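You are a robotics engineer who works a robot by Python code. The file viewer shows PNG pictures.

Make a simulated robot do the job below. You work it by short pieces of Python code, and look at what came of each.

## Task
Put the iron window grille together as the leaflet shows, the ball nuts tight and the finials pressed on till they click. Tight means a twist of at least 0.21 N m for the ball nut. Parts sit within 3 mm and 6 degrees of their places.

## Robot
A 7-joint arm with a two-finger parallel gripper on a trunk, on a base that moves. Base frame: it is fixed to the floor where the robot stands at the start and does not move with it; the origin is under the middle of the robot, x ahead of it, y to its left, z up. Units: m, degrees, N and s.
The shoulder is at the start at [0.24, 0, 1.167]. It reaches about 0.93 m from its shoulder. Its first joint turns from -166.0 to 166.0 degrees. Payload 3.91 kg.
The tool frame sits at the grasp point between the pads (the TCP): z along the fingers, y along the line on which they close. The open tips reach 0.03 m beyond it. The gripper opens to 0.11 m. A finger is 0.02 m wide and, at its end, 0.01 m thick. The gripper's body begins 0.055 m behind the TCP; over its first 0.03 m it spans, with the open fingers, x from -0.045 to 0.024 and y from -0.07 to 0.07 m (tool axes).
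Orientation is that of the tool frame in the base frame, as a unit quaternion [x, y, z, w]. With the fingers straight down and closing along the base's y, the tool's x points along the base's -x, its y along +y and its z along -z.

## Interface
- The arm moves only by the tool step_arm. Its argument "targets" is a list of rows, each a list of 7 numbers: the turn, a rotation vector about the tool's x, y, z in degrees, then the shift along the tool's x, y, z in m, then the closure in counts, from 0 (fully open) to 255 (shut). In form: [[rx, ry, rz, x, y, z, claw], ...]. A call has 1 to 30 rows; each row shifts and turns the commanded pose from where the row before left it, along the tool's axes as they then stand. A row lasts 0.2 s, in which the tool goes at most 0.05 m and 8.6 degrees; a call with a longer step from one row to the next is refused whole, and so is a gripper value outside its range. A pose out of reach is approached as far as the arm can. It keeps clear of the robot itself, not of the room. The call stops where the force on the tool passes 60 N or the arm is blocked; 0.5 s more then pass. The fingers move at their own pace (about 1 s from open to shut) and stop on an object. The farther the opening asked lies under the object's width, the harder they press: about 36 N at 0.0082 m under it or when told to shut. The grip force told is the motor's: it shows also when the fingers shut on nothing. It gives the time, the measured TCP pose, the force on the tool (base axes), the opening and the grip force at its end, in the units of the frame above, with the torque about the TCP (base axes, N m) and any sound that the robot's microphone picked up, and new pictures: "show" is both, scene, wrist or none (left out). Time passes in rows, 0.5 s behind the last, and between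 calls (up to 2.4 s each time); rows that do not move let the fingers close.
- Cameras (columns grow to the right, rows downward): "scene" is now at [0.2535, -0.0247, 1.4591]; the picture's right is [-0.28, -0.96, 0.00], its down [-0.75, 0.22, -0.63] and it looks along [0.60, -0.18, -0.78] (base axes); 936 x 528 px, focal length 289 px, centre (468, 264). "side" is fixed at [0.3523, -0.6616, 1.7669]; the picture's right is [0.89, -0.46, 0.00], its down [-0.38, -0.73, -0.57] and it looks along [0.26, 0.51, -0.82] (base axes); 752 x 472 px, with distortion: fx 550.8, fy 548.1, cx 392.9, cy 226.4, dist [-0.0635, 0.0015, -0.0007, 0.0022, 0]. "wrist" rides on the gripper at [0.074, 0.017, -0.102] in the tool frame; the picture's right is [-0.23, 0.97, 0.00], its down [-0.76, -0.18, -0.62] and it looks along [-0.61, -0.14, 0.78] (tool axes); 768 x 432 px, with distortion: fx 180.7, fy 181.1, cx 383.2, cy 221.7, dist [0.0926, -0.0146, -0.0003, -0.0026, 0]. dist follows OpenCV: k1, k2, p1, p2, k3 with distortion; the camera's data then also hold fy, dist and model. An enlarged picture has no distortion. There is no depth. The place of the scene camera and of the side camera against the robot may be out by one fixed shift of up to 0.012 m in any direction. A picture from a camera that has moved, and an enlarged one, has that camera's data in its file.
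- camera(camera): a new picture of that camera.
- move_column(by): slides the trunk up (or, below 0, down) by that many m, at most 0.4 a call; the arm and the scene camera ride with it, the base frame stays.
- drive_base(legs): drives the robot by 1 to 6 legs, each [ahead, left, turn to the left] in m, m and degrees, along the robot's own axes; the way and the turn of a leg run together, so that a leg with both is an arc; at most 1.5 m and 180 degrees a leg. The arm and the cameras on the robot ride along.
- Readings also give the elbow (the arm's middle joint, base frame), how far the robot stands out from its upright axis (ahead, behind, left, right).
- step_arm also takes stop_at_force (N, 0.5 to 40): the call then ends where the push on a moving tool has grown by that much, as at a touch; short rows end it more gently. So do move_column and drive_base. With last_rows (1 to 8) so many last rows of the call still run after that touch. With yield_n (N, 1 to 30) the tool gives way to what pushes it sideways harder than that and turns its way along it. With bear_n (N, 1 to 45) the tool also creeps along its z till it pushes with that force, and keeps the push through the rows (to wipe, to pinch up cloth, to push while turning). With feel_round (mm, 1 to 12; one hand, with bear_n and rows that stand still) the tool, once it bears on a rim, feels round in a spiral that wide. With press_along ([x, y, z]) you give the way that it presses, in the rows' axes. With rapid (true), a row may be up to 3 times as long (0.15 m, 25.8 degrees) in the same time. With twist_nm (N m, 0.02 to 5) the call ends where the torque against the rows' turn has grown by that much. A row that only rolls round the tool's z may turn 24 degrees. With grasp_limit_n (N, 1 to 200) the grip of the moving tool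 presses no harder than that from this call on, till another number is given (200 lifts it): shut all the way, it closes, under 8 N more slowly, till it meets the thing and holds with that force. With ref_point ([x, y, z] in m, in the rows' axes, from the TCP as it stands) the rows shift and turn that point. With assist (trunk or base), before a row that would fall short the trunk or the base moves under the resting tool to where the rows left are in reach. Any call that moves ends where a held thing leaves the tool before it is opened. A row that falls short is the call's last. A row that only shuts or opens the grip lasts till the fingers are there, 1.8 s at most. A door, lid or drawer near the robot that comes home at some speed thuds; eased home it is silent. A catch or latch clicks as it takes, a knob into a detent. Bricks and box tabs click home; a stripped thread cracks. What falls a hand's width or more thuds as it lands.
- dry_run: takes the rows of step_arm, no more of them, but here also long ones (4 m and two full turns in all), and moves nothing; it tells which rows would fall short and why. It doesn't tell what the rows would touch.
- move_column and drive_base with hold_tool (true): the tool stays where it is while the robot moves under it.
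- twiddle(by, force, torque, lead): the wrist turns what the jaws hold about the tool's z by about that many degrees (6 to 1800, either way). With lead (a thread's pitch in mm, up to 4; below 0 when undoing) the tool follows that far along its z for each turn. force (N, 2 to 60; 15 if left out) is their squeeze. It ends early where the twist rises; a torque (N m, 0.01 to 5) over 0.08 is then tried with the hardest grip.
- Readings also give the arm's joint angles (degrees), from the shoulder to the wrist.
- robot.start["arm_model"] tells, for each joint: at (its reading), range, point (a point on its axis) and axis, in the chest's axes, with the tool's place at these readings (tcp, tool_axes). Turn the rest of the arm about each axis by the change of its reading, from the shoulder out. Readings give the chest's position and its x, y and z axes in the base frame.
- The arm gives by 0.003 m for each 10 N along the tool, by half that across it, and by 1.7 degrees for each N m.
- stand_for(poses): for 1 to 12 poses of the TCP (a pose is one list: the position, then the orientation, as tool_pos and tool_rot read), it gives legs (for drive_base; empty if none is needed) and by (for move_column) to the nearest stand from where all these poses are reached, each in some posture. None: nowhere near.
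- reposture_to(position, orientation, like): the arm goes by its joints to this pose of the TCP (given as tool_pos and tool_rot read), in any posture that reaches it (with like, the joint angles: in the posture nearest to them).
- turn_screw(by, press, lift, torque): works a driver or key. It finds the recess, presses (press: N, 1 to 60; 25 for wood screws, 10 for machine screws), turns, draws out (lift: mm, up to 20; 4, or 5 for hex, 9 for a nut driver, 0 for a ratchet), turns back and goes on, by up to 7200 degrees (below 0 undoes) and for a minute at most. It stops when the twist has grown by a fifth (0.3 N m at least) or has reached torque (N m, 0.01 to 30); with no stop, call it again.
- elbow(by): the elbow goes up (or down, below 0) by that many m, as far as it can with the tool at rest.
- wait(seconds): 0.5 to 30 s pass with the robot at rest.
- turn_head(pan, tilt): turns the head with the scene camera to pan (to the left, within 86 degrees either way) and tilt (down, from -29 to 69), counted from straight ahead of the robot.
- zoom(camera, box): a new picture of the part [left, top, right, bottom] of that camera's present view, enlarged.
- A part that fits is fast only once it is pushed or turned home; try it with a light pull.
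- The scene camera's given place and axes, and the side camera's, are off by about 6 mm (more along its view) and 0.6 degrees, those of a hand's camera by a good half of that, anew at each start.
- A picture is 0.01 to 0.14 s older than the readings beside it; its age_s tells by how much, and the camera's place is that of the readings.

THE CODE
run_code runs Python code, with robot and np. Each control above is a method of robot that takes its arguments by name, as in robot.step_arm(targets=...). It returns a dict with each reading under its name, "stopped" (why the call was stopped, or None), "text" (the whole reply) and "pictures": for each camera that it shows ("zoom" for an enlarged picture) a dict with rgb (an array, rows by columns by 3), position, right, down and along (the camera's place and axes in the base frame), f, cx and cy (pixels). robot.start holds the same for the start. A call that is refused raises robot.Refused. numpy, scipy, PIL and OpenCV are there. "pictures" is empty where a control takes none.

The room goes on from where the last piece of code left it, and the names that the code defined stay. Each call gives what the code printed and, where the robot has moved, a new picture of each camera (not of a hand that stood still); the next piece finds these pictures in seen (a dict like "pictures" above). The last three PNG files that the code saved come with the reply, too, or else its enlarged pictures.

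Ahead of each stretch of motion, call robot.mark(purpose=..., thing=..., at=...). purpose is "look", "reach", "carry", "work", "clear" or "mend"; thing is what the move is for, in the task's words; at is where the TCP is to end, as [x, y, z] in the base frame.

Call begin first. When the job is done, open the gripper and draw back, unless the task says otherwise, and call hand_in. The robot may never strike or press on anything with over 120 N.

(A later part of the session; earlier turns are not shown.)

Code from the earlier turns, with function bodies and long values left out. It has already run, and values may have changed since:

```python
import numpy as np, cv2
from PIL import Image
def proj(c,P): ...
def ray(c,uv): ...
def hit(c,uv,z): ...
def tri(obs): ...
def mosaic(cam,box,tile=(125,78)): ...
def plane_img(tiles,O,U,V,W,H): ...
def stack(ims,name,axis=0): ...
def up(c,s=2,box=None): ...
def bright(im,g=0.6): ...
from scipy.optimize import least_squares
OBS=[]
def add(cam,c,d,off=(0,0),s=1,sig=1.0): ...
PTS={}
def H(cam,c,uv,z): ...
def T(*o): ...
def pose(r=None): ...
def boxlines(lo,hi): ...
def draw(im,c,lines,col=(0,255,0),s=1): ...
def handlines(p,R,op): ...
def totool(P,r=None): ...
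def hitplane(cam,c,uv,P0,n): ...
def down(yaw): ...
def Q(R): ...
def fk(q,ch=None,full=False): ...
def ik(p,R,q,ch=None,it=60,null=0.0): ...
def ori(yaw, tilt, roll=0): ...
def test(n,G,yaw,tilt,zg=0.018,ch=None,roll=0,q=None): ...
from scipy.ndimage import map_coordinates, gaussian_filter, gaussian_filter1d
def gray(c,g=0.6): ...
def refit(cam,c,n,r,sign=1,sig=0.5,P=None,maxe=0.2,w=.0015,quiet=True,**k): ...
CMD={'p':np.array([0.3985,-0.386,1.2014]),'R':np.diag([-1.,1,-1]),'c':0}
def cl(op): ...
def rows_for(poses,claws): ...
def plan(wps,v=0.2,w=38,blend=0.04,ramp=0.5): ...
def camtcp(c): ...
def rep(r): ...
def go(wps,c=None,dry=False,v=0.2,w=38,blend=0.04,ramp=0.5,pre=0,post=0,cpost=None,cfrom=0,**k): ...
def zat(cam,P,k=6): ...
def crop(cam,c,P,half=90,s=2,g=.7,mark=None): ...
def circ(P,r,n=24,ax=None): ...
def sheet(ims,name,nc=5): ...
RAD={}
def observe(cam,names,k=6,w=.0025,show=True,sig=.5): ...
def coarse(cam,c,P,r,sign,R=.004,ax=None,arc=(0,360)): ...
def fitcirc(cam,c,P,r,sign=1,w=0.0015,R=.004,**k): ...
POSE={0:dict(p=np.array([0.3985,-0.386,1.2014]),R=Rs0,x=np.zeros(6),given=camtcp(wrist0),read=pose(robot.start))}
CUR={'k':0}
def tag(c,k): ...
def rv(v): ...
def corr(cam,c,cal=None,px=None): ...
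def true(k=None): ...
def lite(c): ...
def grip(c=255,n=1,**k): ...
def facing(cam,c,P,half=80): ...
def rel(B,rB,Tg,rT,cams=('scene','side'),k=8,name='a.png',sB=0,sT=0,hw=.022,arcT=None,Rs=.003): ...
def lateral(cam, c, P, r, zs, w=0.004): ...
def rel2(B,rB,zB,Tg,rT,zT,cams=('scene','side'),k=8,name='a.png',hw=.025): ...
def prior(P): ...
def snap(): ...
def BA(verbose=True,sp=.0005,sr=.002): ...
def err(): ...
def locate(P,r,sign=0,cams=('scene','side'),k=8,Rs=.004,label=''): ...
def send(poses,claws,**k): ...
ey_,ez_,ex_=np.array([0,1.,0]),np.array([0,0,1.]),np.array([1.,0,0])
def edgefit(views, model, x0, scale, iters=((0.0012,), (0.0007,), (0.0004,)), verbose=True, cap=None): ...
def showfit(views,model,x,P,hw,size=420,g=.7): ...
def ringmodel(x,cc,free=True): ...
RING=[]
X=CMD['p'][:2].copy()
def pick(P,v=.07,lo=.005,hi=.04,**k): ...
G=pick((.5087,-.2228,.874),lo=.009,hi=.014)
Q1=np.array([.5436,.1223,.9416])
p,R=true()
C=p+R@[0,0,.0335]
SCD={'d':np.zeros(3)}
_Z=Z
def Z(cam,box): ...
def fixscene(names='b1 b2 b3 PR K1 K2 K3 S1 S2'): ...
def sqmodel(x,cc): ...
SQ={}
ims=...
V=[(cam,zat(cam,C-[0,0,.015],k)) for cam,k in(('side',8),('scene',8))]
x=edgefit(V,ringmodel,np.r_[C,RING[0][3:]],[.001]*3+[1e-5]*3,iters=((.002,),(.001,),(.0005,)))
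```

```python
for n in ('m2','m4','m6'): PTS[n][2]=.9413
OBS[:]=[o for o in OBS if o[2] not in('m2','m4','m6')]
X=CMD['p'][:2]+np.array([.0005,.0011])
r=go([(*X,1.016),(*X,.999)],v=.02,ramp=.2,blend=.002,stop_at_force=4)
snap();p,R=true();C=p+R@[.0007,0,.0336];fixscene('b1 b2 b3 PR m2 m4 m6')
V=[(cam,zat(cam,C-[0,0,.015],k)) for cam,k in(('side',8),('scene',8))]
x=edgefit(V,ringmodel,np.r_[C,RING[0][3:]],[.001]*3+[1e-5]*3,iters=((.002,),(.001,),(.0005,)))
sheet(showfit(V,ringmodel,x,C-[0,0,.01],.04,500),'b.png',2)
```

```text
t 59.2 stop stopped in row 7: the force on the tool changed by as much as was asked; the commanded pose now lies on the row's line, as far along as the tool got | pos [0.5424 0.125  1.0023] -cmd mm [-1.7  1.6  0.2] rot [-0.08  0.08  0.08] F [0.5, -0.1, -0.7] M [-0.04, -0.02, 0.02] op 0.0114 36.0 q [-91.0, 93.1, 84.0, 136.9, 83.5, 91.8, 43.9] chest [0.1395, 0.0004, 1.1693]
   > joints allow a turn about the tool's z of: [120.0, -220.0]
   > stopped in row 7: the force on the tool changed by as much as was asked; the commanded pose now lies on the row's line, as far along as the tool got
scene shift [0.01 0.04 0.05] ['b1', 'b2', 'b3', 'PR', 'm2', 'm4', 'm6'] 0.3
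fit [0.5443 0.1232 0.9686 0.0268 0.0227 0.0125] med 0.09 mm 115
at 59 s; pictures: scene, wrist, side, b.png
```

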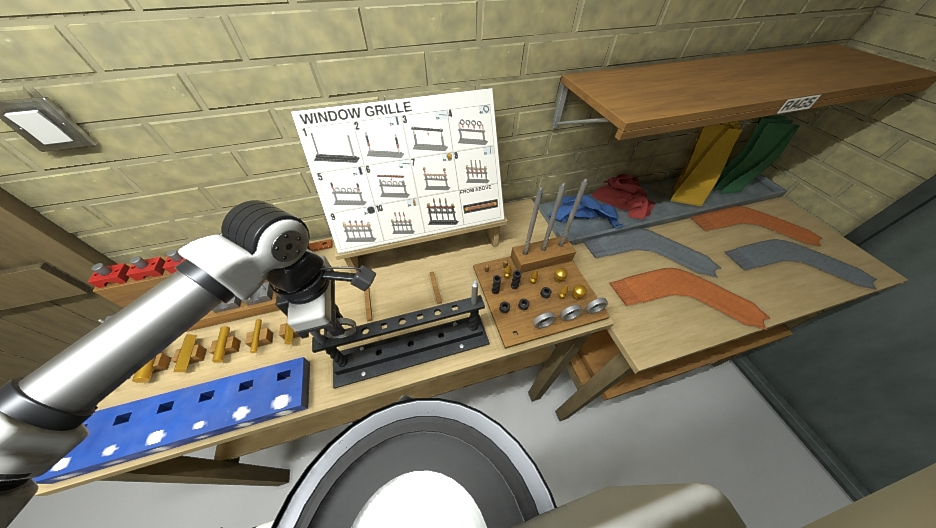

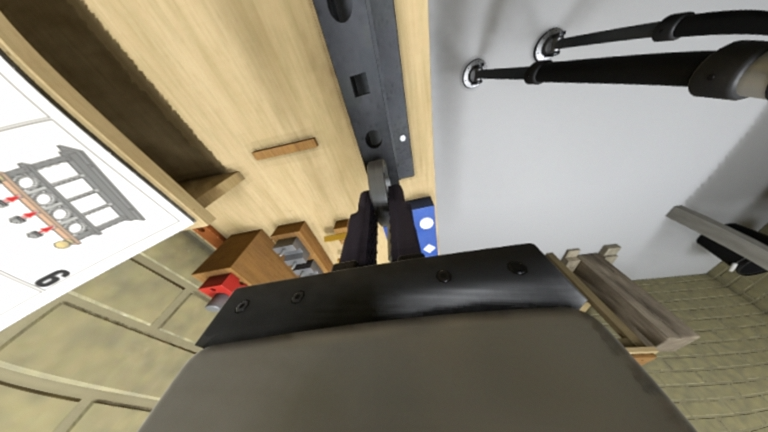

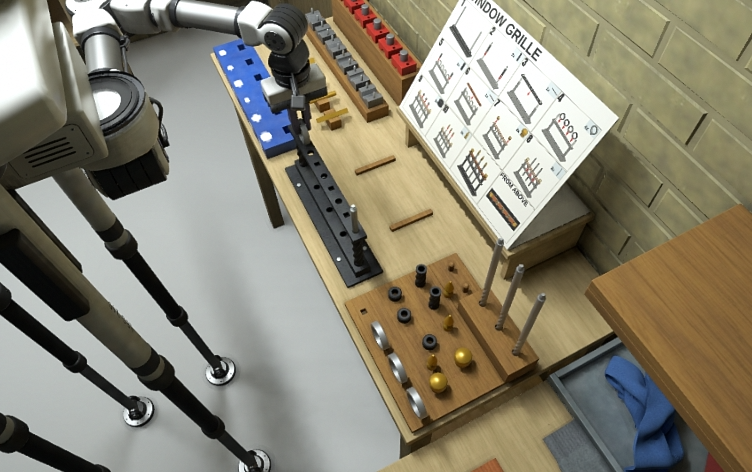

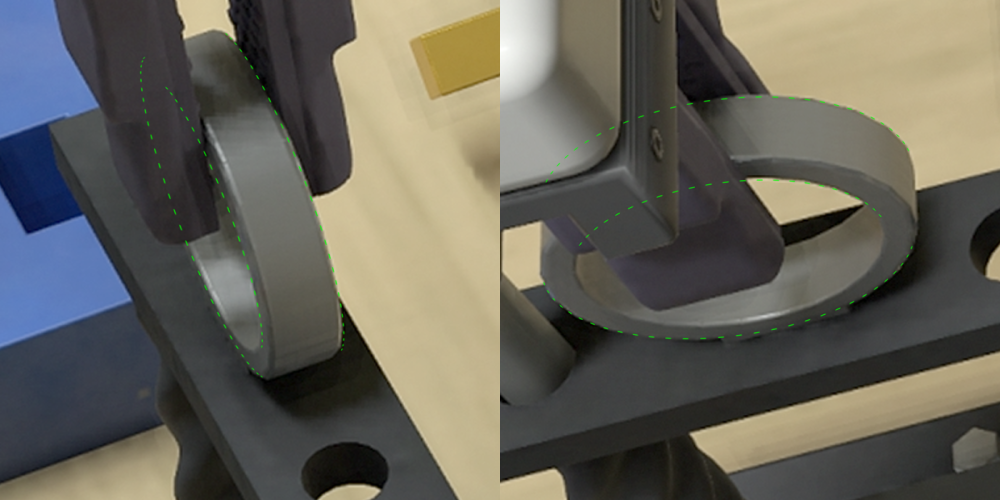

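```python
NM=['first','second','third','fourth'];QY=[.1233,.0523,-.0177,-.0886]
def quickpose(names):
    # hand pose from landmarks seen by the wrist camera (cameras and landmarks kept fixed)
    k=CUR['k'];O=[]
    for n in names.split():
        c=zat('wrist',PTS[n],6)
        if c is None: continue
        r_,sg=RAD[n];P,rf,e,uv=fitcirc('wrist',c,PTS[n],r_,sg,R=.003,w=min(.001,r_*.4))
        if e<.12 and abs(rf-r_)<.0004 and np.linalg.norm(P-PTS[n])<.0035: O.append((lite(c),n,uv))
    mu=prior(POSE[k]);sg=np.array([.0006]*3+[.0015]*3)
    f=least_squares(lambda x:np.concatenate([(proj(corr('wrist',c,None,x),PTS[n])-uv)/1. for c,n,uv in O]+[(x-mu)/sg]),mu,loss='soft_l1',x_scale=.001)
    POSE[k]['x']=f.x;print('hand err mm',(f.x[:3]*1000).round(1),np.degrees(f.x[3:]).round(2),'prior',(mu[:3]*1000).round(1),[o[1] for o in O],np.abs(f.fun[:-6]).max().round(1) if O else '')
def close_at(P,lo,hi,**k):
    G=np.array(P)-err();d=G-CMD['p'];print('correction mm',(d*1000).round(1));assert np.linalg.norm(d)<.006
    if np.linalg.norm(d)<.0005: r=grip(255,**k)
    else: r=send([(G,CMD['R']),(G,CMD['R'])],[CMD['c'],255],**k)
    assert not r['stopped'] and lo<r['opening']<hi,'grasp?'
    return CMD['p'].copy()
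def ringfit(name='b.png',t=(0,0,.0336)):
    snap();p,R=true();C=p+R@np.array(t);fixscene('b1 b2 b3 PR PL m2 m4 m6 K1 K2 S1')
    V=[(cam,zat(cam,C-[0,0,.015],k)) for cam,k in(('side',8),('scene',8))]
    x=edgefit(V,ringmodel,np.r_[C,.0269,.0224,.0124],[.001]*3+[1e-5]*3,iters=((.002,),(.001,),(.0005,)))
    sheet(showfit(V,ringmodel,x,C-[0,0,.01],.04,500),name,2);print('in tool',R.T@(x[:3]-p));return x[:3]
def fetch_ring(i):
    X=CMD['p'][:2].copy();C=RING[i][:3]
    robot.mark(purpose='clear',thing=NM[i-1]+' ring',at=[*X,1.06]);grip(cl(.03))
    robot.mark(purpose='reach',thing=NM[i]+' ring',at=[C[0],C[1],.874])
    r=go([(*X,1.08),(.53,-.17,1.08),(C[0],C[1],.96),(C[0],C[1],.874)],blend=[.04,.07,.04],v=[.18,.22,.2,.12]);assert not r['stopped']
    snap();quickpose('K1 K2 K3 S1 S2')
    G=close_at((C[0],C[1],.874),.009,.014)
    robot.mark(purpose='carry',thing=NM[i]+' ring',at=[.5436,QY[i],1.002])
    y=QY[i]
    r=go([(G[0],G[1],.95),(.53,-.20,1.115),(.5436,y,1.115),(.5436,y,1.02)],blend=[.04,.06,min(.05,(y+.13)/2+.01)],v=[.13,.2,.2,.13]);assert not r['stopped']
    return ringfit()
def seat_ring(i,x):
    d=np.array([.5436,QY[i]])-x[:2];print('correction',d*1000);assert np.abs(d).max()<.003
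    X=CMD['p'][:2]+d*np.array([.8,1]);z=CMD['p'][2]-(x[2]-.9683)
    r=go([(*X,CMD['p'][2]-.004),(*X,z-.003)],v=.02,ramp=.2,blend=.002,stop_at_force=4)
    x=ringfit('a.png');assert abs(x[2]-.9685)<.0015,'not seated'
x=fetch_ring(1)
```

```text
t 59.9 stop None | pos [0.5434 0.1245 1.003 ] -cmd mm [-0.7  1.1  0.9] rot [-0.08  0.08  0.08] F [-0.3, 0.1, -0.6] M [-0.02, 0.01, 0.03] op 0.0301 0.1 q [-90.9, 93.2, 83.9, 137.0, 83.3, 91.9, 43.7] chest [0.1396, 0.0004, 1.1693]
   > mean force: [0.18, -0.32, -0.29]
   > joints allow a turn about the tool's z of: [120.0, -220.0]
t 64.1 stop None | pos [ 0.5075 -0.2906  0.8754] -cmd mm [-1.1  1.1  1.4] rot [0.   0.16 0.08] F [-0.5, -0.3, 0.0] M [-0.03, 0.02, 0.0] op 0.0301 0.1 q [-11.0, 98.1, 109.1, 123.1, 93.5, 69.6, -21.4] chest [0.1396, -0.0008, 1.1671]
   > joints allow a turn about the tool's z of: [190.0, -150.0]
hand err mm [ 0.4  0.2 -0. ] [0.06 0.11 0.05] prior [ 0.8 -0.4  0.3] ['K2', 'K3', 'S2'] 0.3
correction mm [-0.4 -0.2  0. ]
t 65.1 stop None | pos [ 0.5077 -0.2908  0.8752] -cmd mm [-0.9  0.9  1.2] rot [0.   0.16 0.08] F [0.3, 0.4, -0.1] M [0.0, -0.01, 0.02] op 0.0113 36.3 q [-11.0, 98.2, 109.0, 123.1, 93.4, 69.7, -21.3] chest [0.1396, -0.0009, 1.1671]
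   > mean force: [-0.05, -0.09, 0.2]
   > joints allow a turn about the tool's z of: [190.0, -150.0]
t 69.4 stop None | pos [0.5417 0.0535 1.02  ] -cmd mm [-1.9  1.2  0. ] rot [0.   0.16 0.08] F [-0.2, -0.2, -0.7] M [-0.01, 0.01, 0.05] op 0.0113 35.3 q [-80.5, 94.4, 80.4, 140.1, 79.8, 92.9, 29.8] chest [0.1413, -0.0002, 1.1695]
   > joints allow a turn about the tool's z of: [140.0, -190.0]
scene shift [ 0.01 -0.   -0.05] ['b1', 'b2', 'b3', 'PR', 'PL', 'm2', 'm4', 'm6', 'K1', 'K2', 'S1'] 0.7
fit [0.5431 0.0526 0.9853 0.0268 0.0224 0.0124] med 0.13 mm 116
in tool [-0.0004  0.0008  0.0347]
at 69 s; pictures: scene, wrist, side, b.png
```

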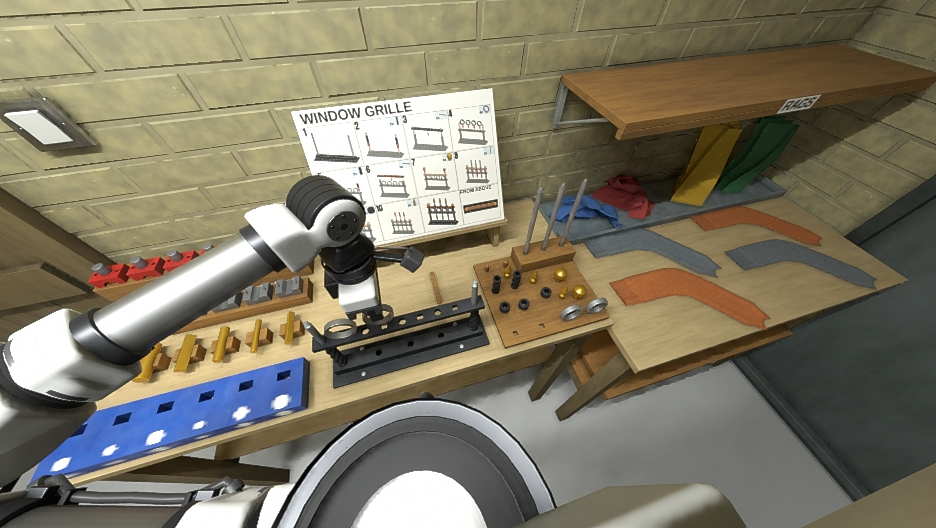

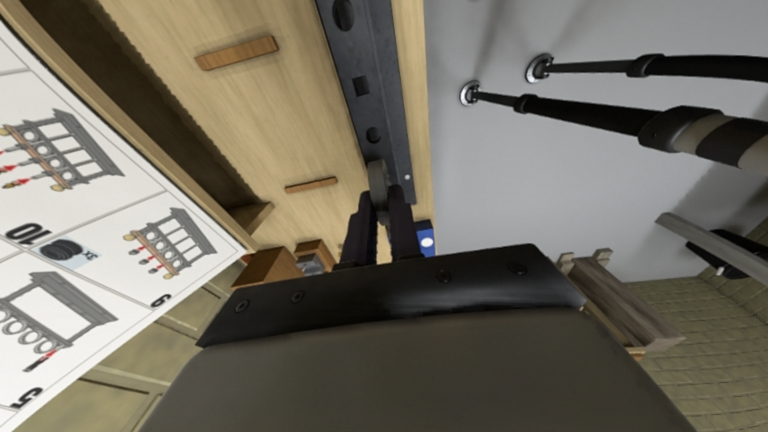

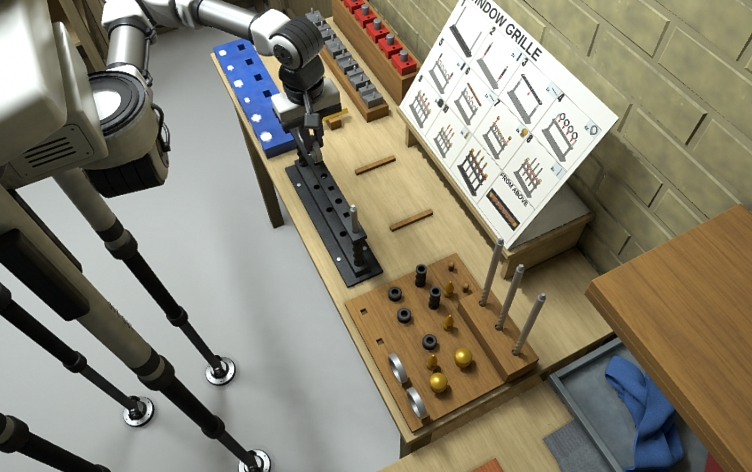

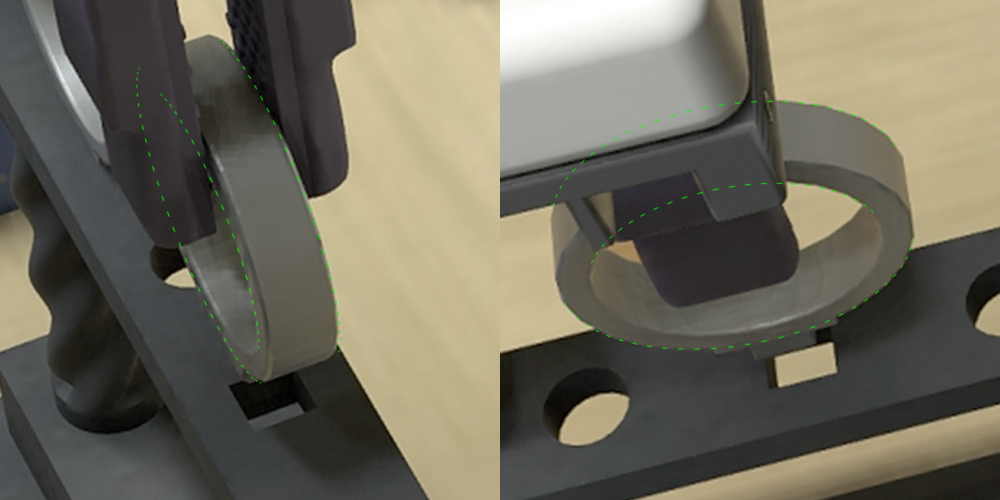

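```python
seat_ring(1,x)
x=fetch_ring(2)
```

```text
correction [ 0.4595 -0.3044]
t 71.6 stop stopped in row 7: the force on the tool changed by as much as was asked; the commanded pose now lies on the row's line, as far along as the tool got | pos [0.5424 0.0529 1.0039] -cmd mm [-1.6  0.9  0.2] rot [0.08 0.24 0.08] F [0.0, 0.3, -0.9] M [0.03, 0.01, 0.0] op 0.0113 36.0 q [-80.3, 93.5, 83.3, 140.5, 82.6, 91.7, 29.5] chest [0.1413, -0.0003, 1.1695]
   > joints allow a turn about the tool's z of: [140.0, -200.0]
   > stopped in row 7: the force on the tool changed by as much as was asked; the commanded pose now lies on the row's line, as far along as the tool got
scene shift [ 0.04  0.03 -0.14] ['b1', 'b2', 'b3', 'PR', 'PL', 'm2', 'm4', 'm6', 'K1', 'K2', 'S1'] 2.7
fit [0.5439 0.0517 0.9687 0.0268 0.0224 0.0124] med 0.13 mm 117
in tool [-0.0004 -0.0001  0.0351]
t 72.3 stop None | pos [0.5425 0.0531 1.0051] -cmd mm [-1.5  1.1  1.4] rot [0.08 0.24 0.08] F [-0.2, -0.3, -0.4] M [0.02, 0.01, 0.01] op 0.0306 0.1 q [-80.3, 93.5, 83.2, 140.4, 82.5, 91.7, 29.6] chest [0.1413, -0.0003, 1.1695]
   > mean force: [0.11, 0.06, -0.34]
   > joints allow a turn about the tool's z of: [140.0, -200.0]
t 76.5 stop None | pos [ 0.5075 -0.3602  0.8744] -cmd mm [-1.   0.5  0.4] rot [0.08 0.24 0.08] F [-1.0, 0.5, -0.2] M [0.02, 0.02, -0.02] op 0.0306 0.1 q [-1.1, 94.5, 106.6, 112.8, 92.2, 73.0, -21.4] chest [0.1413, -0.0003, 1.1693]
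   > joints allow a turn about the tool's z of: [190.0, -150.0]
hand err mm [0.6 0.2 0.1] [0.07 0.15 0.07] prior [ 0.7 -0.7 -0.2] ['K3'] 0.3
correction mm [-0.6 -0.2 -0.1]
t 77.4 stop None | pos [ 0.5061 -0.3598  0.8753] -cmd mm [-1.8  1.2  1.4] rot [0.08 0.24 0.08] F [0.5, 0.6, -0.5] M [-0.04, 0.0, -0.02] op 0.0115 36.0 q [-1.1, 94.5, 106.6, 113.0, 92.2, 73.0, -21.5] chest [0.1413, -0.0003, 1.1693]
   > joints allow a turn about the tool's z of: [190.0, -150.0]
t 81.6 stop None | pos [ 0.5429 -0.0194  1.0224] -cmd mm [-0.7 -1.7  2.4] rot [0.08 0.24 0.08] F [-0.5, 0.5, -0.5] M [-0.03, 0.02, 0.0] op 0.0115 35.8 q [-67.5, 96.0, 80.8, 140.5, 79.0, 91.3, 16.4] chest [0.1414, -0.0003, 1.17]
   > joints allow a turn about the tool's z of: [150.0, -190.0]
scene shift [-0.09  0.05  0.14] ['b1', 'b2', 'b3', 'PR', 'm2', 'm4', 'm6', 'K1', 'K2', 'S1'] 0.4
fit [ 0.5446 -0.0195  0.9862  0.0275  0.0231  0.0115] med 0.17 mm 113
in tool [-0.0003  0.0003  0.0358]
at 82 s; pictures: scene, wrist, side, a.png, b.png
```

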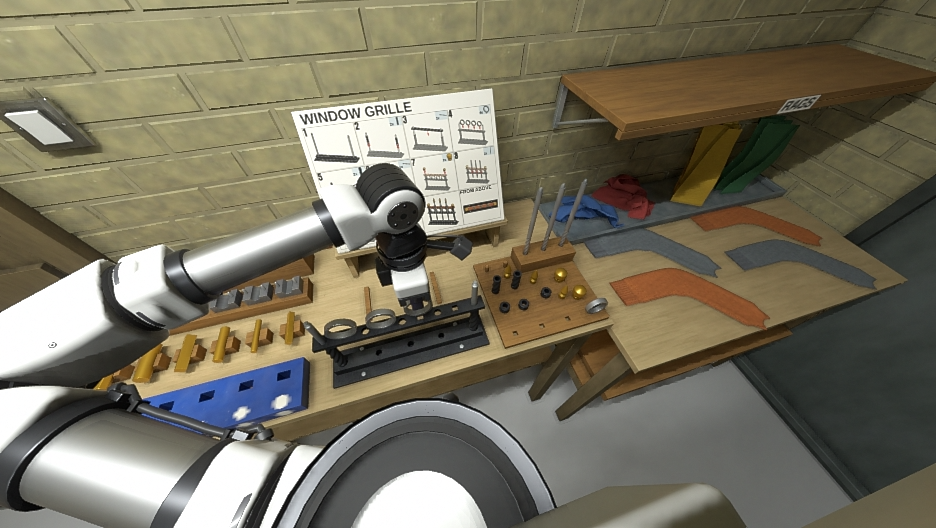

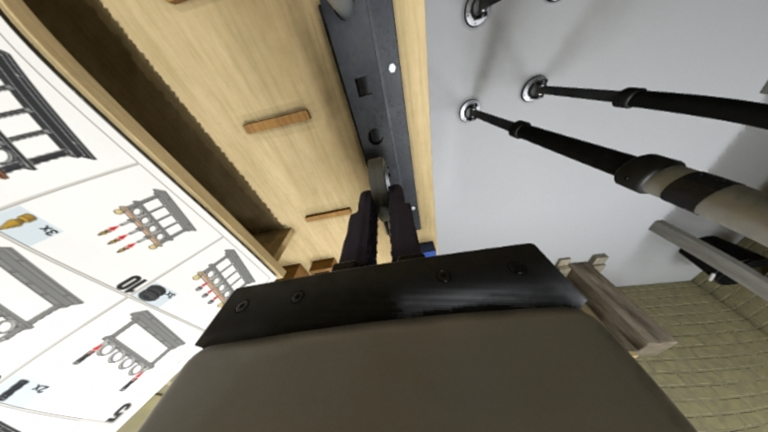

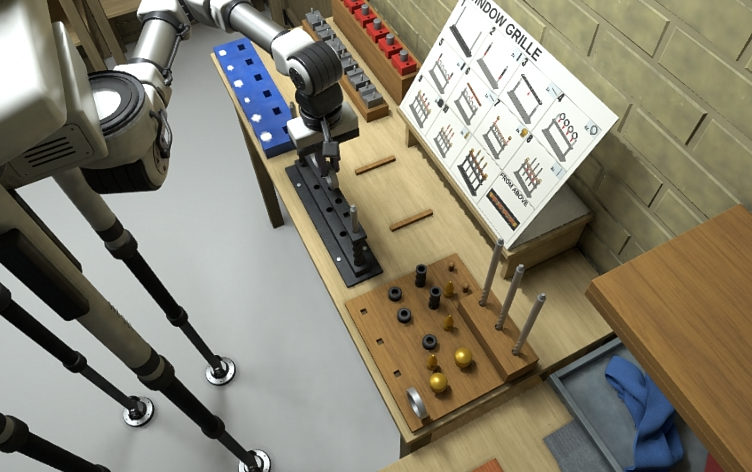

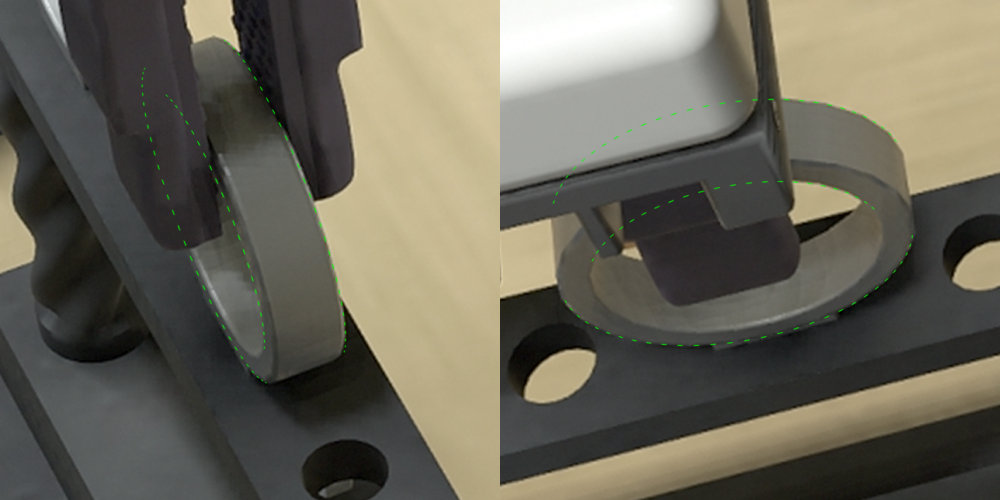

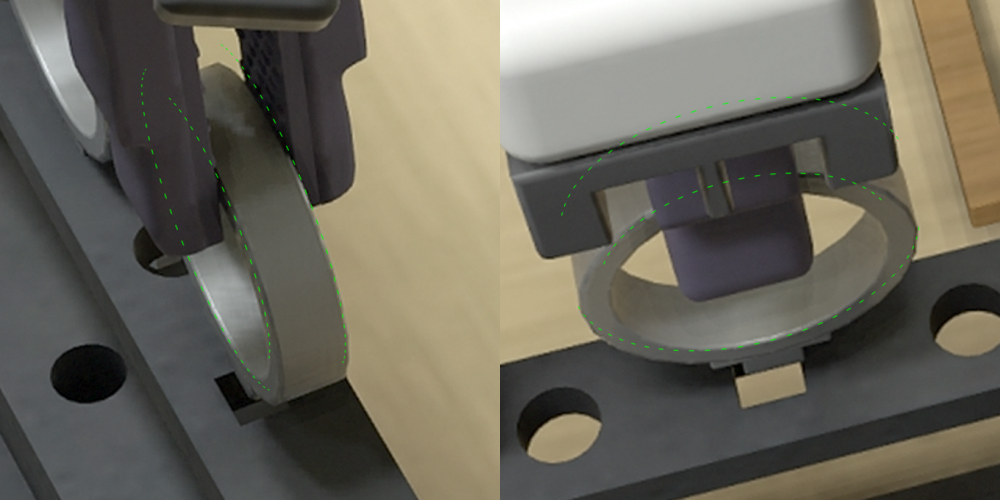

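```python
def ringfit(name='b.png',t=(0,0,.0336)):
    snap();p,R=true();C=p+R@np.array(t);fixscene('b1 b2 b3 PR PL m2 m4 m6 K1 K2 S1')
    V=[(cam,zat(cam,C-[0,0,.015],k)) for cam,k in(('side',8),('scene',8))]
    m=lambda x,cc: ringmodel(np.r_[x,.0269,.0224,.0124],cc)
    def score(x):
        s=0
        for cam,c in V:
            cc=corr(cam,c);P,Tn=m(x,cc);uv=proj(cc,P);t_=proj(cc,P+Tn*1e-4)-uv;t_/=np.linalg.norm(t_,axis=1)[:,None];n=np.c_[-t_[:,1],t_[:,0]];G=gray(c)
            f=lambda X:map_coordinates(G,[X[:,1]-.5,X[:,0]-.5],order=1,mode='nearest');s+=np.sqrt(np.abs(f(uv+2.5*n)-f(uv-2.5*n))).mean()
        return s
    cand=[C+np.array([a,b,c_])*.001 for a in(-1,-.5,0,.5,1) for b in np.arange(-3,3.1,1) for c_ in np.arange(-8,3,.7)]
    x=edgefit(V,m,max(cand,key=score),[.001]*3,iters=((.0012,),(.0008,),(.0005,)))
    sheet(showfit(V,m,x,C-[0,0,.01],.04,500),name,2);print('in tool',R.T@(x[:3]-p));return x[:3]
x=ringfit()
Image.fromarray(up({'rgb':bright(zat('wrist',x,4)['rgb'])},1.5)).save('c.png')
```

```text
scene shift [-0.09  0.05  0.15] ['b1', 'b2', 'b3', 'PR', 'm2', 'm4', 'm6', 'K1', 'K2', 'S1'] 0.4
fit [ 0.545  -0.0193  0.9813] med 0.17 mm 122
in tool [-0.0005 -0.      0.0407]
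at 82 s; pictures: b.png, c.png
```

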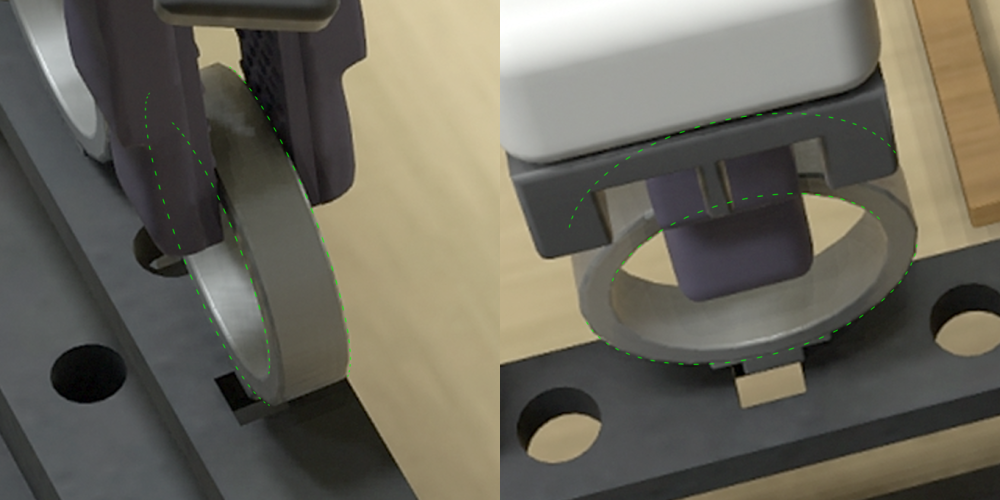

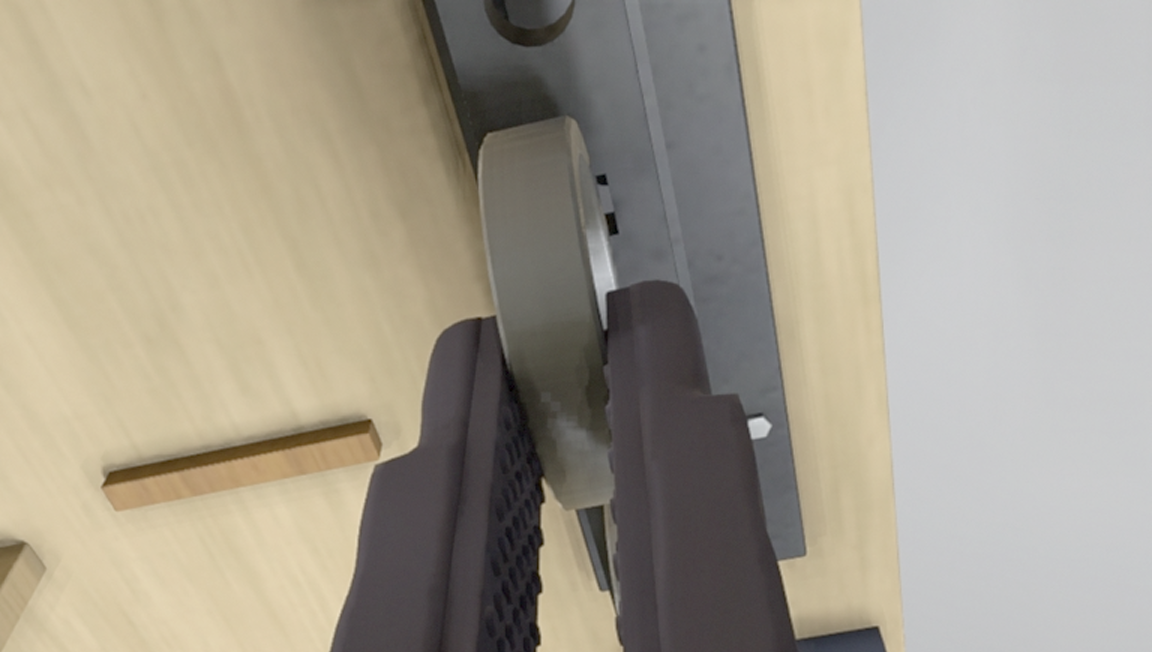

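```python
def seat_ring(i,x):
    d=np.array([.5436,QY[i]])-x[:2];print('correction',d*1000);assert np.abs(d).max()<.003
    t=true()[1].T@(x-true()[0])
    X=CMD['p'][:2]+d*np.array([.9,1]);z=CMD['p'][2]-(x[2]-.9683)
    r=go([(*X,CMD['p'][2]-.002),(*X,z-.003)],v=[.008,.02],ramp=.2,blend=.001,stop_at_force=4)
    x=ringfit('a.png',t);assert abs(x[2]-.9685)<.0015,'not seated'
seat_ring(2,x)
i=3;X=CMD['p'][:2].copy();C=RING[i][:3]
robot.mark(purpose='clear',thing=NM[i-1]+' ring',at=[*X,1.06]);grip(cl(.03))
robot.mark(purpose='reach',thing=NM[i]+' ring',at=[C[0],C[1],.872])
r=go([(*X,1.08),(.53,-.17,1.08),(C[0],C[1],.96),(C[0],C[1],.872)],blend=[.04,.07,.04],v=[.18,.22,.2,.12]);assert not r['stopped']
snap();quickpose('K1 K2 K3 S1 S2')
V=[('wrist',zat('wrist',C,4)),('side',zat('side',C,8))];m=lambda x,cc: ringmodel(np.r_[x,.0269,.0224,.0124],cc)
for v in V: x=edgefit([v],m,C,[.001,.0003,1e-5],iters=((.002,),(.001,),(.0005,)))
sheet(showfit(V,m,x,C,.045,500),'b.png',2)
```

```text
correction [-1.3536  1.6275]
t 83.9 stop stopped in row 7: the force on the tool changed by as much as was asked; the commanded pose now lies on the row's line, as far along as the tool got | pos [ 0.543  -0.0163  1.0095] -cmd mm [ 0.6 -0.2  0.2] rot [0.08 0.08 0.08] F [-0.3, -1.0, -0.5] M [-0.01, -0.05, -0.03] op 0.0115 35.3 q [-68.1, 95.2, 82.8, 141.3, 81.1, 90.5, 16.5] chest [0.1413, -0.0003, 1.1699]
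   > joints allow a turn about the tool's z of: [150.0, -190.0]
   > stopped in row 7: the force on the tool changed by as much as was asked; the commanded pose now lies on the row's line, as far along as the tool got
scene shift [ 0.07  0.01 -0.09] ['b1', 'b2', 'b3', 'PR', 'PL', 'm2', 'm4', 'm6', 'K1', 'K2', 'S1'] 1.1
fit [ 0.543  -0.017   0.9687] med 0.16 mm 123
in tool [0.0003 0.0004 0.0401]
t 84.7 stop None | pos [ 0.54   -0.0153  1.0092] -cmd mm [-2.4  0.8 -0.1] rot [0.08 0.08 0.08] F [-0.9, -0.3, -0.8] M [-0.04, -0.04, -0.01] op 0.0302 0.0 q [-68.1, 95.3, 82.7, 141.3, 81.0, 90.5, 16.5] chest [0.1413, -0.0003, 1.17]
   > mean force: [-0.01, -0.02, -0.28]
   > joints allow a turn about the tool's z of: [150.0, -190.0]
t 89.0 stop None | pos [ 0.5078 -0.4295  0.8748] -cmd mm [-0.7  0.2  2.8] rot [-0.08  0.08  0.08] F [-0.1, -0.9, -0.1] M [0.01, -0.02, -0.01] op 0.0302 0.0 q [9.4, 93.8, 106.5, 100.9, 89.3, 73.2, -19.6] chest [0.1413, -0.0003, 1.1693]
   > joints allow a turn about the tool's z of: [190.0, -150.0]
hand err mm [0.5 0.1 1.1] [0.05 0.06 0.06] prior [0.5 0.1 1.1] [] 
fit [ 0.5095 -0.4294  0.8405] med 0.07 mm 87
fit [ 0.5087 -0.4297  0.8405] med 0.13 mm 63
at 89 s; pictures: scene, wrist, side, a.png, b.png
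```

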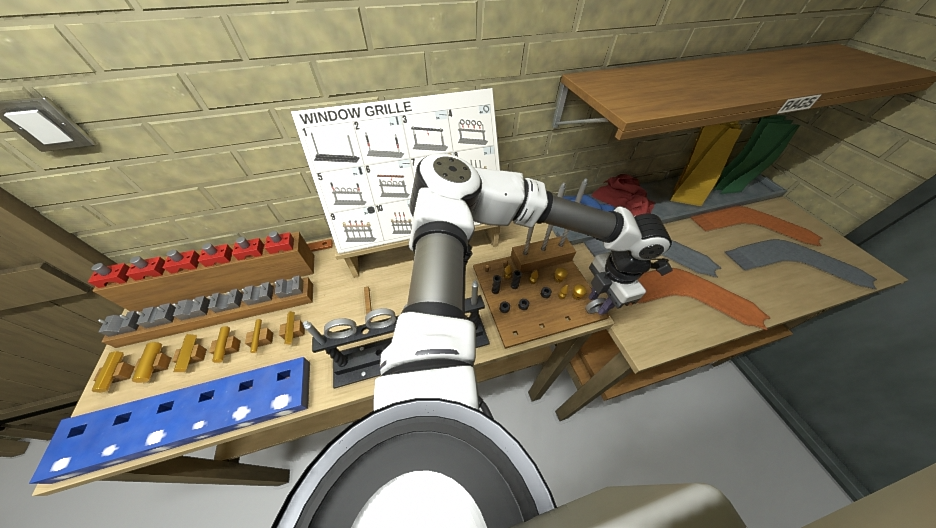

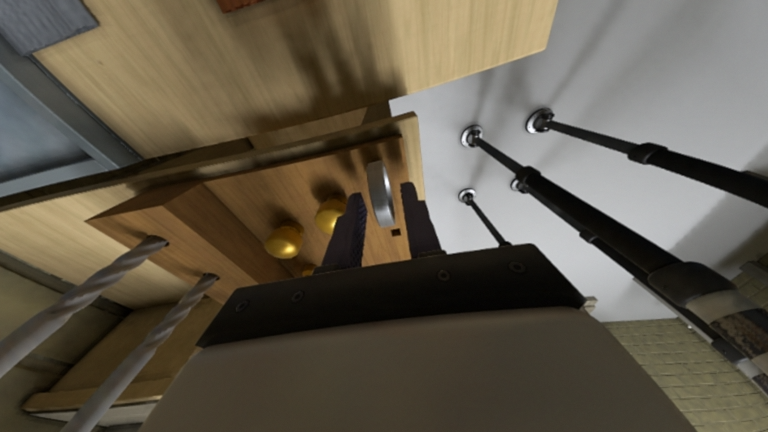

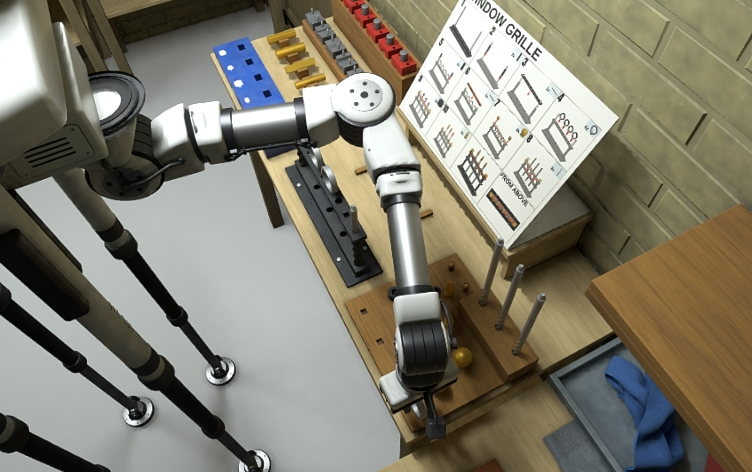

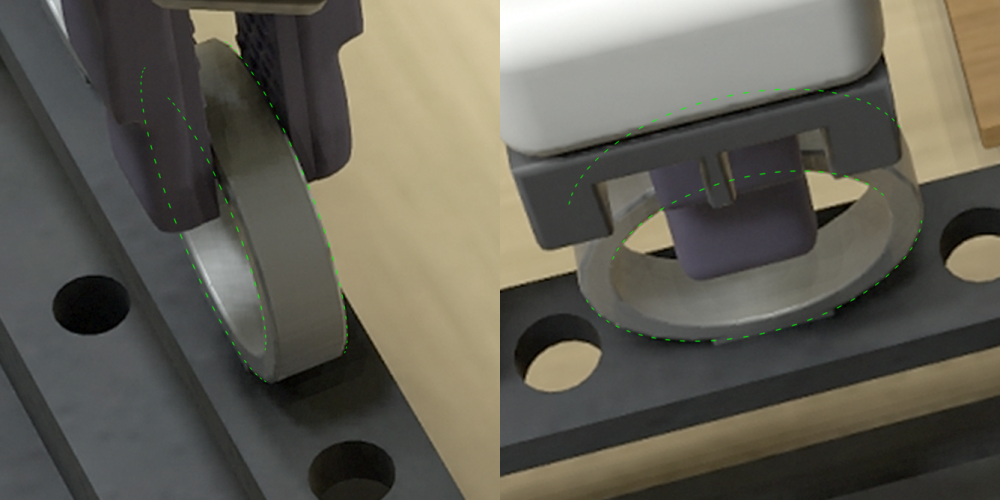

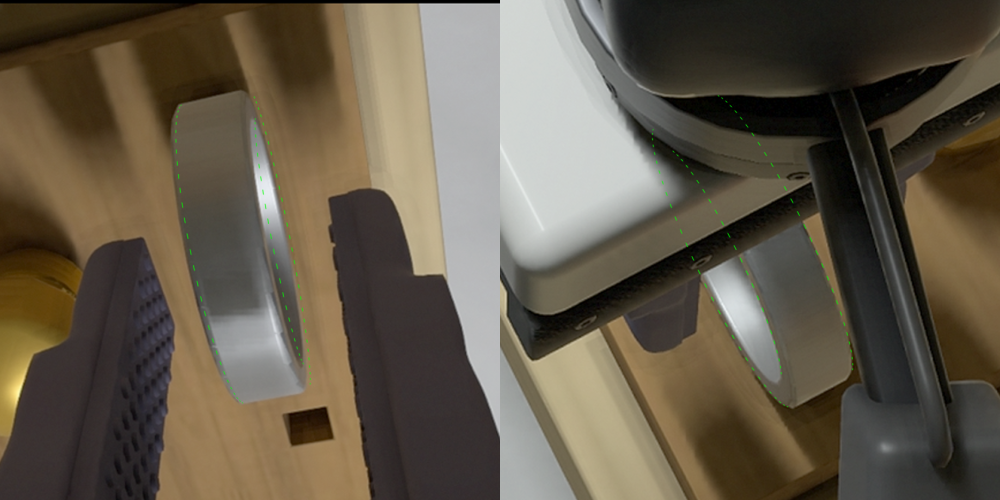

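```python
r=grip(255);G=CMD['p'].copy();assert .009<r['opening']<.014
robot.mark(purpose='carry',thing='fourth ring',at=[.5436,QY[3],1.0])
r=go([G+[0,0,.013]],v=.025,ramp=.2,stop_at_force=10);assert not r['stopped']
y=QY[3]
r=go([(G[0],G[1],.96),(.53,-.20,1.115),(.5436,y,1.115),(.5436,y,1.02)],blend=[.04,.06,.025],v=[.15,.2,.2,.13]);assert not r['stopped']
x=ringfit()
```

```text
t 90.0 stop None | pos [ 0.5077 -0.4296  0.8747] -cmd mm [-0.8  0.1  2.7] rot [0.08 0.08 0.08] F [-0.5, 0.2, -0.2] M [-0.01, 0.03, -0.01] op 0.0113 36.0 q [9.4, 93.8, 106.5, 100.8, 89.3, 73.2, -19.6] chest [0.1413, -0.0003, 1.1693]
   > mean force: [0.04, -0.14, 0.02]
   > joints allow a turn about the tool's z of: [190.0, -150.0]
t 91.1 stop None | pos [ 0.5056 -0.4278  0.8862] -cmd mm [-2.9  1.9  1.2] rot [0.08 0.08 0.08] F [0.1, 0.2, -0.4] M [-0.03, -0.02, 0.02] op 0.0113 36.2 q [9.1, 94.9, 105.3, 101.4, 88.1, 74.1, -19.6] chest [0.1413, -0.0003, 1.1693]
   > joints allow a turn about the tool's z of: [190.0, -150.0]
t 95.1 stop None | pos [ 0.5405 -0.0873  1.0223] -cmd mm [-3.1  1.3  2.3] rot [0.08 0.08 0.08] F [-0.3, 0.6, -1.1] M [-0.02, 0.03, -0.01] op 0.0113 35.5 q [-54.1, 98.1, 81.9, 139.0, 78.6, 89.2, 4.5] chest [0.1413, -0.0003, 1.1696]
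   > joints allow a turn about the tool's z of: [170.0, -180.0]
scene shift [0.01 0.   0.05] ['b1', 'b2', 'b3', 'PL', 'm2', 'm4', 'm6', 'K1', 'K2', 'S1'] 0.6
fit [ 0.5417 -0.0895  0.9886] med 0.17 mm 114
in tool [0.0002 0.0003 0.0326]
at 95 s; pictures: scene, wrist, side, b.png
```

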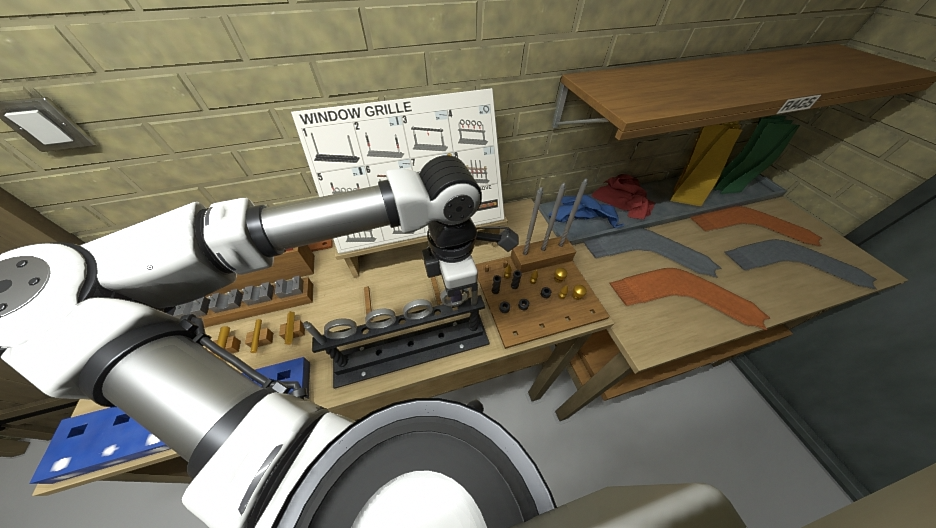

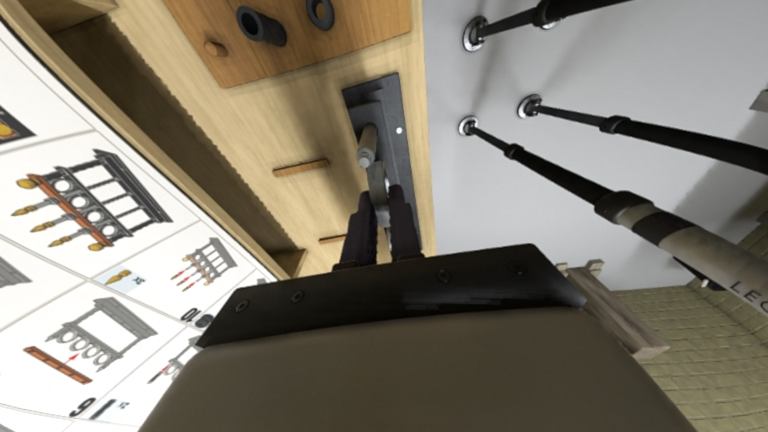

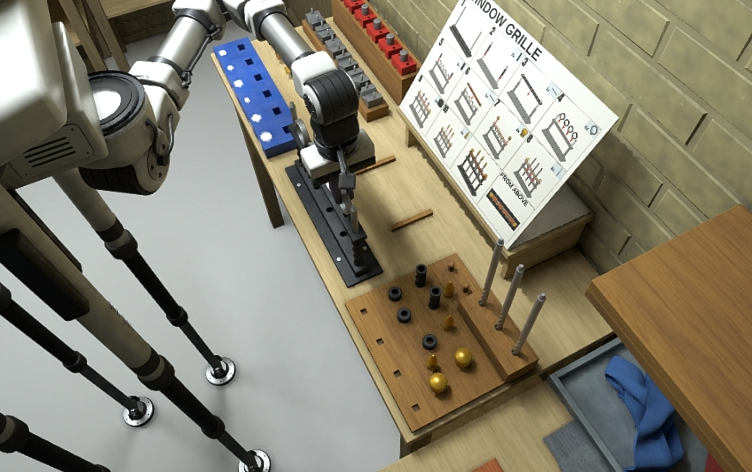

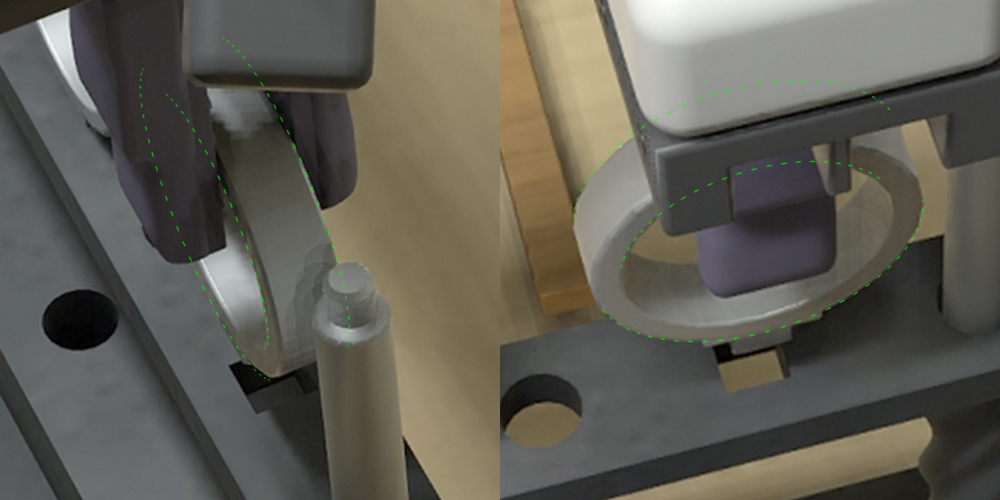

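```python
seat_ring(3,x)
X=CMD['p'][:2].copy();C=PTS['S1']
robot.mark(purpose='clear',thing='fourth ring',at=[*X,1.06]);grip(cl(.033))
robot.mark(purpose='reach',thing='first short sleeve',at=[C[0],C[1],.884])
r=go([(*X,1.075),(.61,-.18,1.04),(C[0],C[1],.95),(C[0],C[1],.883)],blend=[.025,.05,.03],v=[.16,.2,.18,.1]);assert not r['stopped']
snap();quickpose('K1 K2 K3 S1 S2')
sheet([crop('wrist',zat('wrist',C,4),C,200,1)],'b.png',1)
```

```text
correction [1.8549 0.9377]
t 97.5 stop stopped in row 9: the force on the tool changed by as much as was asked; the commanded pose now lies on the row's line, as far along as the tool got | pos [ 0.5422 -0.087   1.0018] -cmd mm [-3.1  0.7  0.2] rot [-0.08  0.08  0.08] F [-1.1, 0.5, -1.5] M [0.0, 0.01, -0.01] op 0.0113 35.4 q [-54.1, 97.0, 85.3, 139.2, 81.8, 87.8, 4.8] chest [0.1412, -0.0003, 1.1696]
   > joints allow a turn about the tool's z of: [160.0, -180.0]
   > stopped in row 9: the force on the tool changed by as much as was asked; the commanded pose now lies on the row's line, as far along as the tool got
scene shift [ 0.02  0.03 -0.03] ['b1', 'b2', 'b3', 'PL', 'm2', 'm4', 'm6', 'K1', 'K2', 'S1'] 0.7
fit [ 0.5443 -0.0883  0.9692] med 0.16 mm 121
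in tool [-0.0002 -0.0003  0.0319]
t 98.3 stop None | pos [ 0.5424 -0.0869  1.0022] -cmd mm [-2.9  0.8  0.6] rot [-0.08  0.08  0.08] F [-0.2, 0.1, 1.2] M [-0.02, -0.02, 0.04] op 0.0331 0.1 q [-54.1, 97.1, 85.1, 139.1, 81.7, 87.9, 4.8] chest [0.1413, -0.0003, 1.1697]
   > mean force: [0.03, 0.18, -0.52]
   > joints allow a turn about the tool's z of: [160.0, -180.0]
t 101.5 stop None | pos [ 0.6306 -0.2173  0.8832] -cmd mm [-3.   0.5  0.2] rot [0.08 0.08 0.08] F [0.4, 0.4, -0.6] M [0.02, 0.01, 0.01] op 0.0331 0.0 q [-27.0, 90.0, 102.4, 113.4, 94.9, 78.7, 3.1] chest [0.1415, -0.0005, 1.1694]
   > joints allow a turn about the tool's z of: [160.0, -180.0]
hand err mm [-1.5 -0.   0.1] [0.11 0.02 0.03] prior [-0.9 -0.3  0.4] ['K1', 'K2', 'S1', 'S2'] 0.3
at 102 s; pictures: scene, wrist, side, a.png, b.png
```

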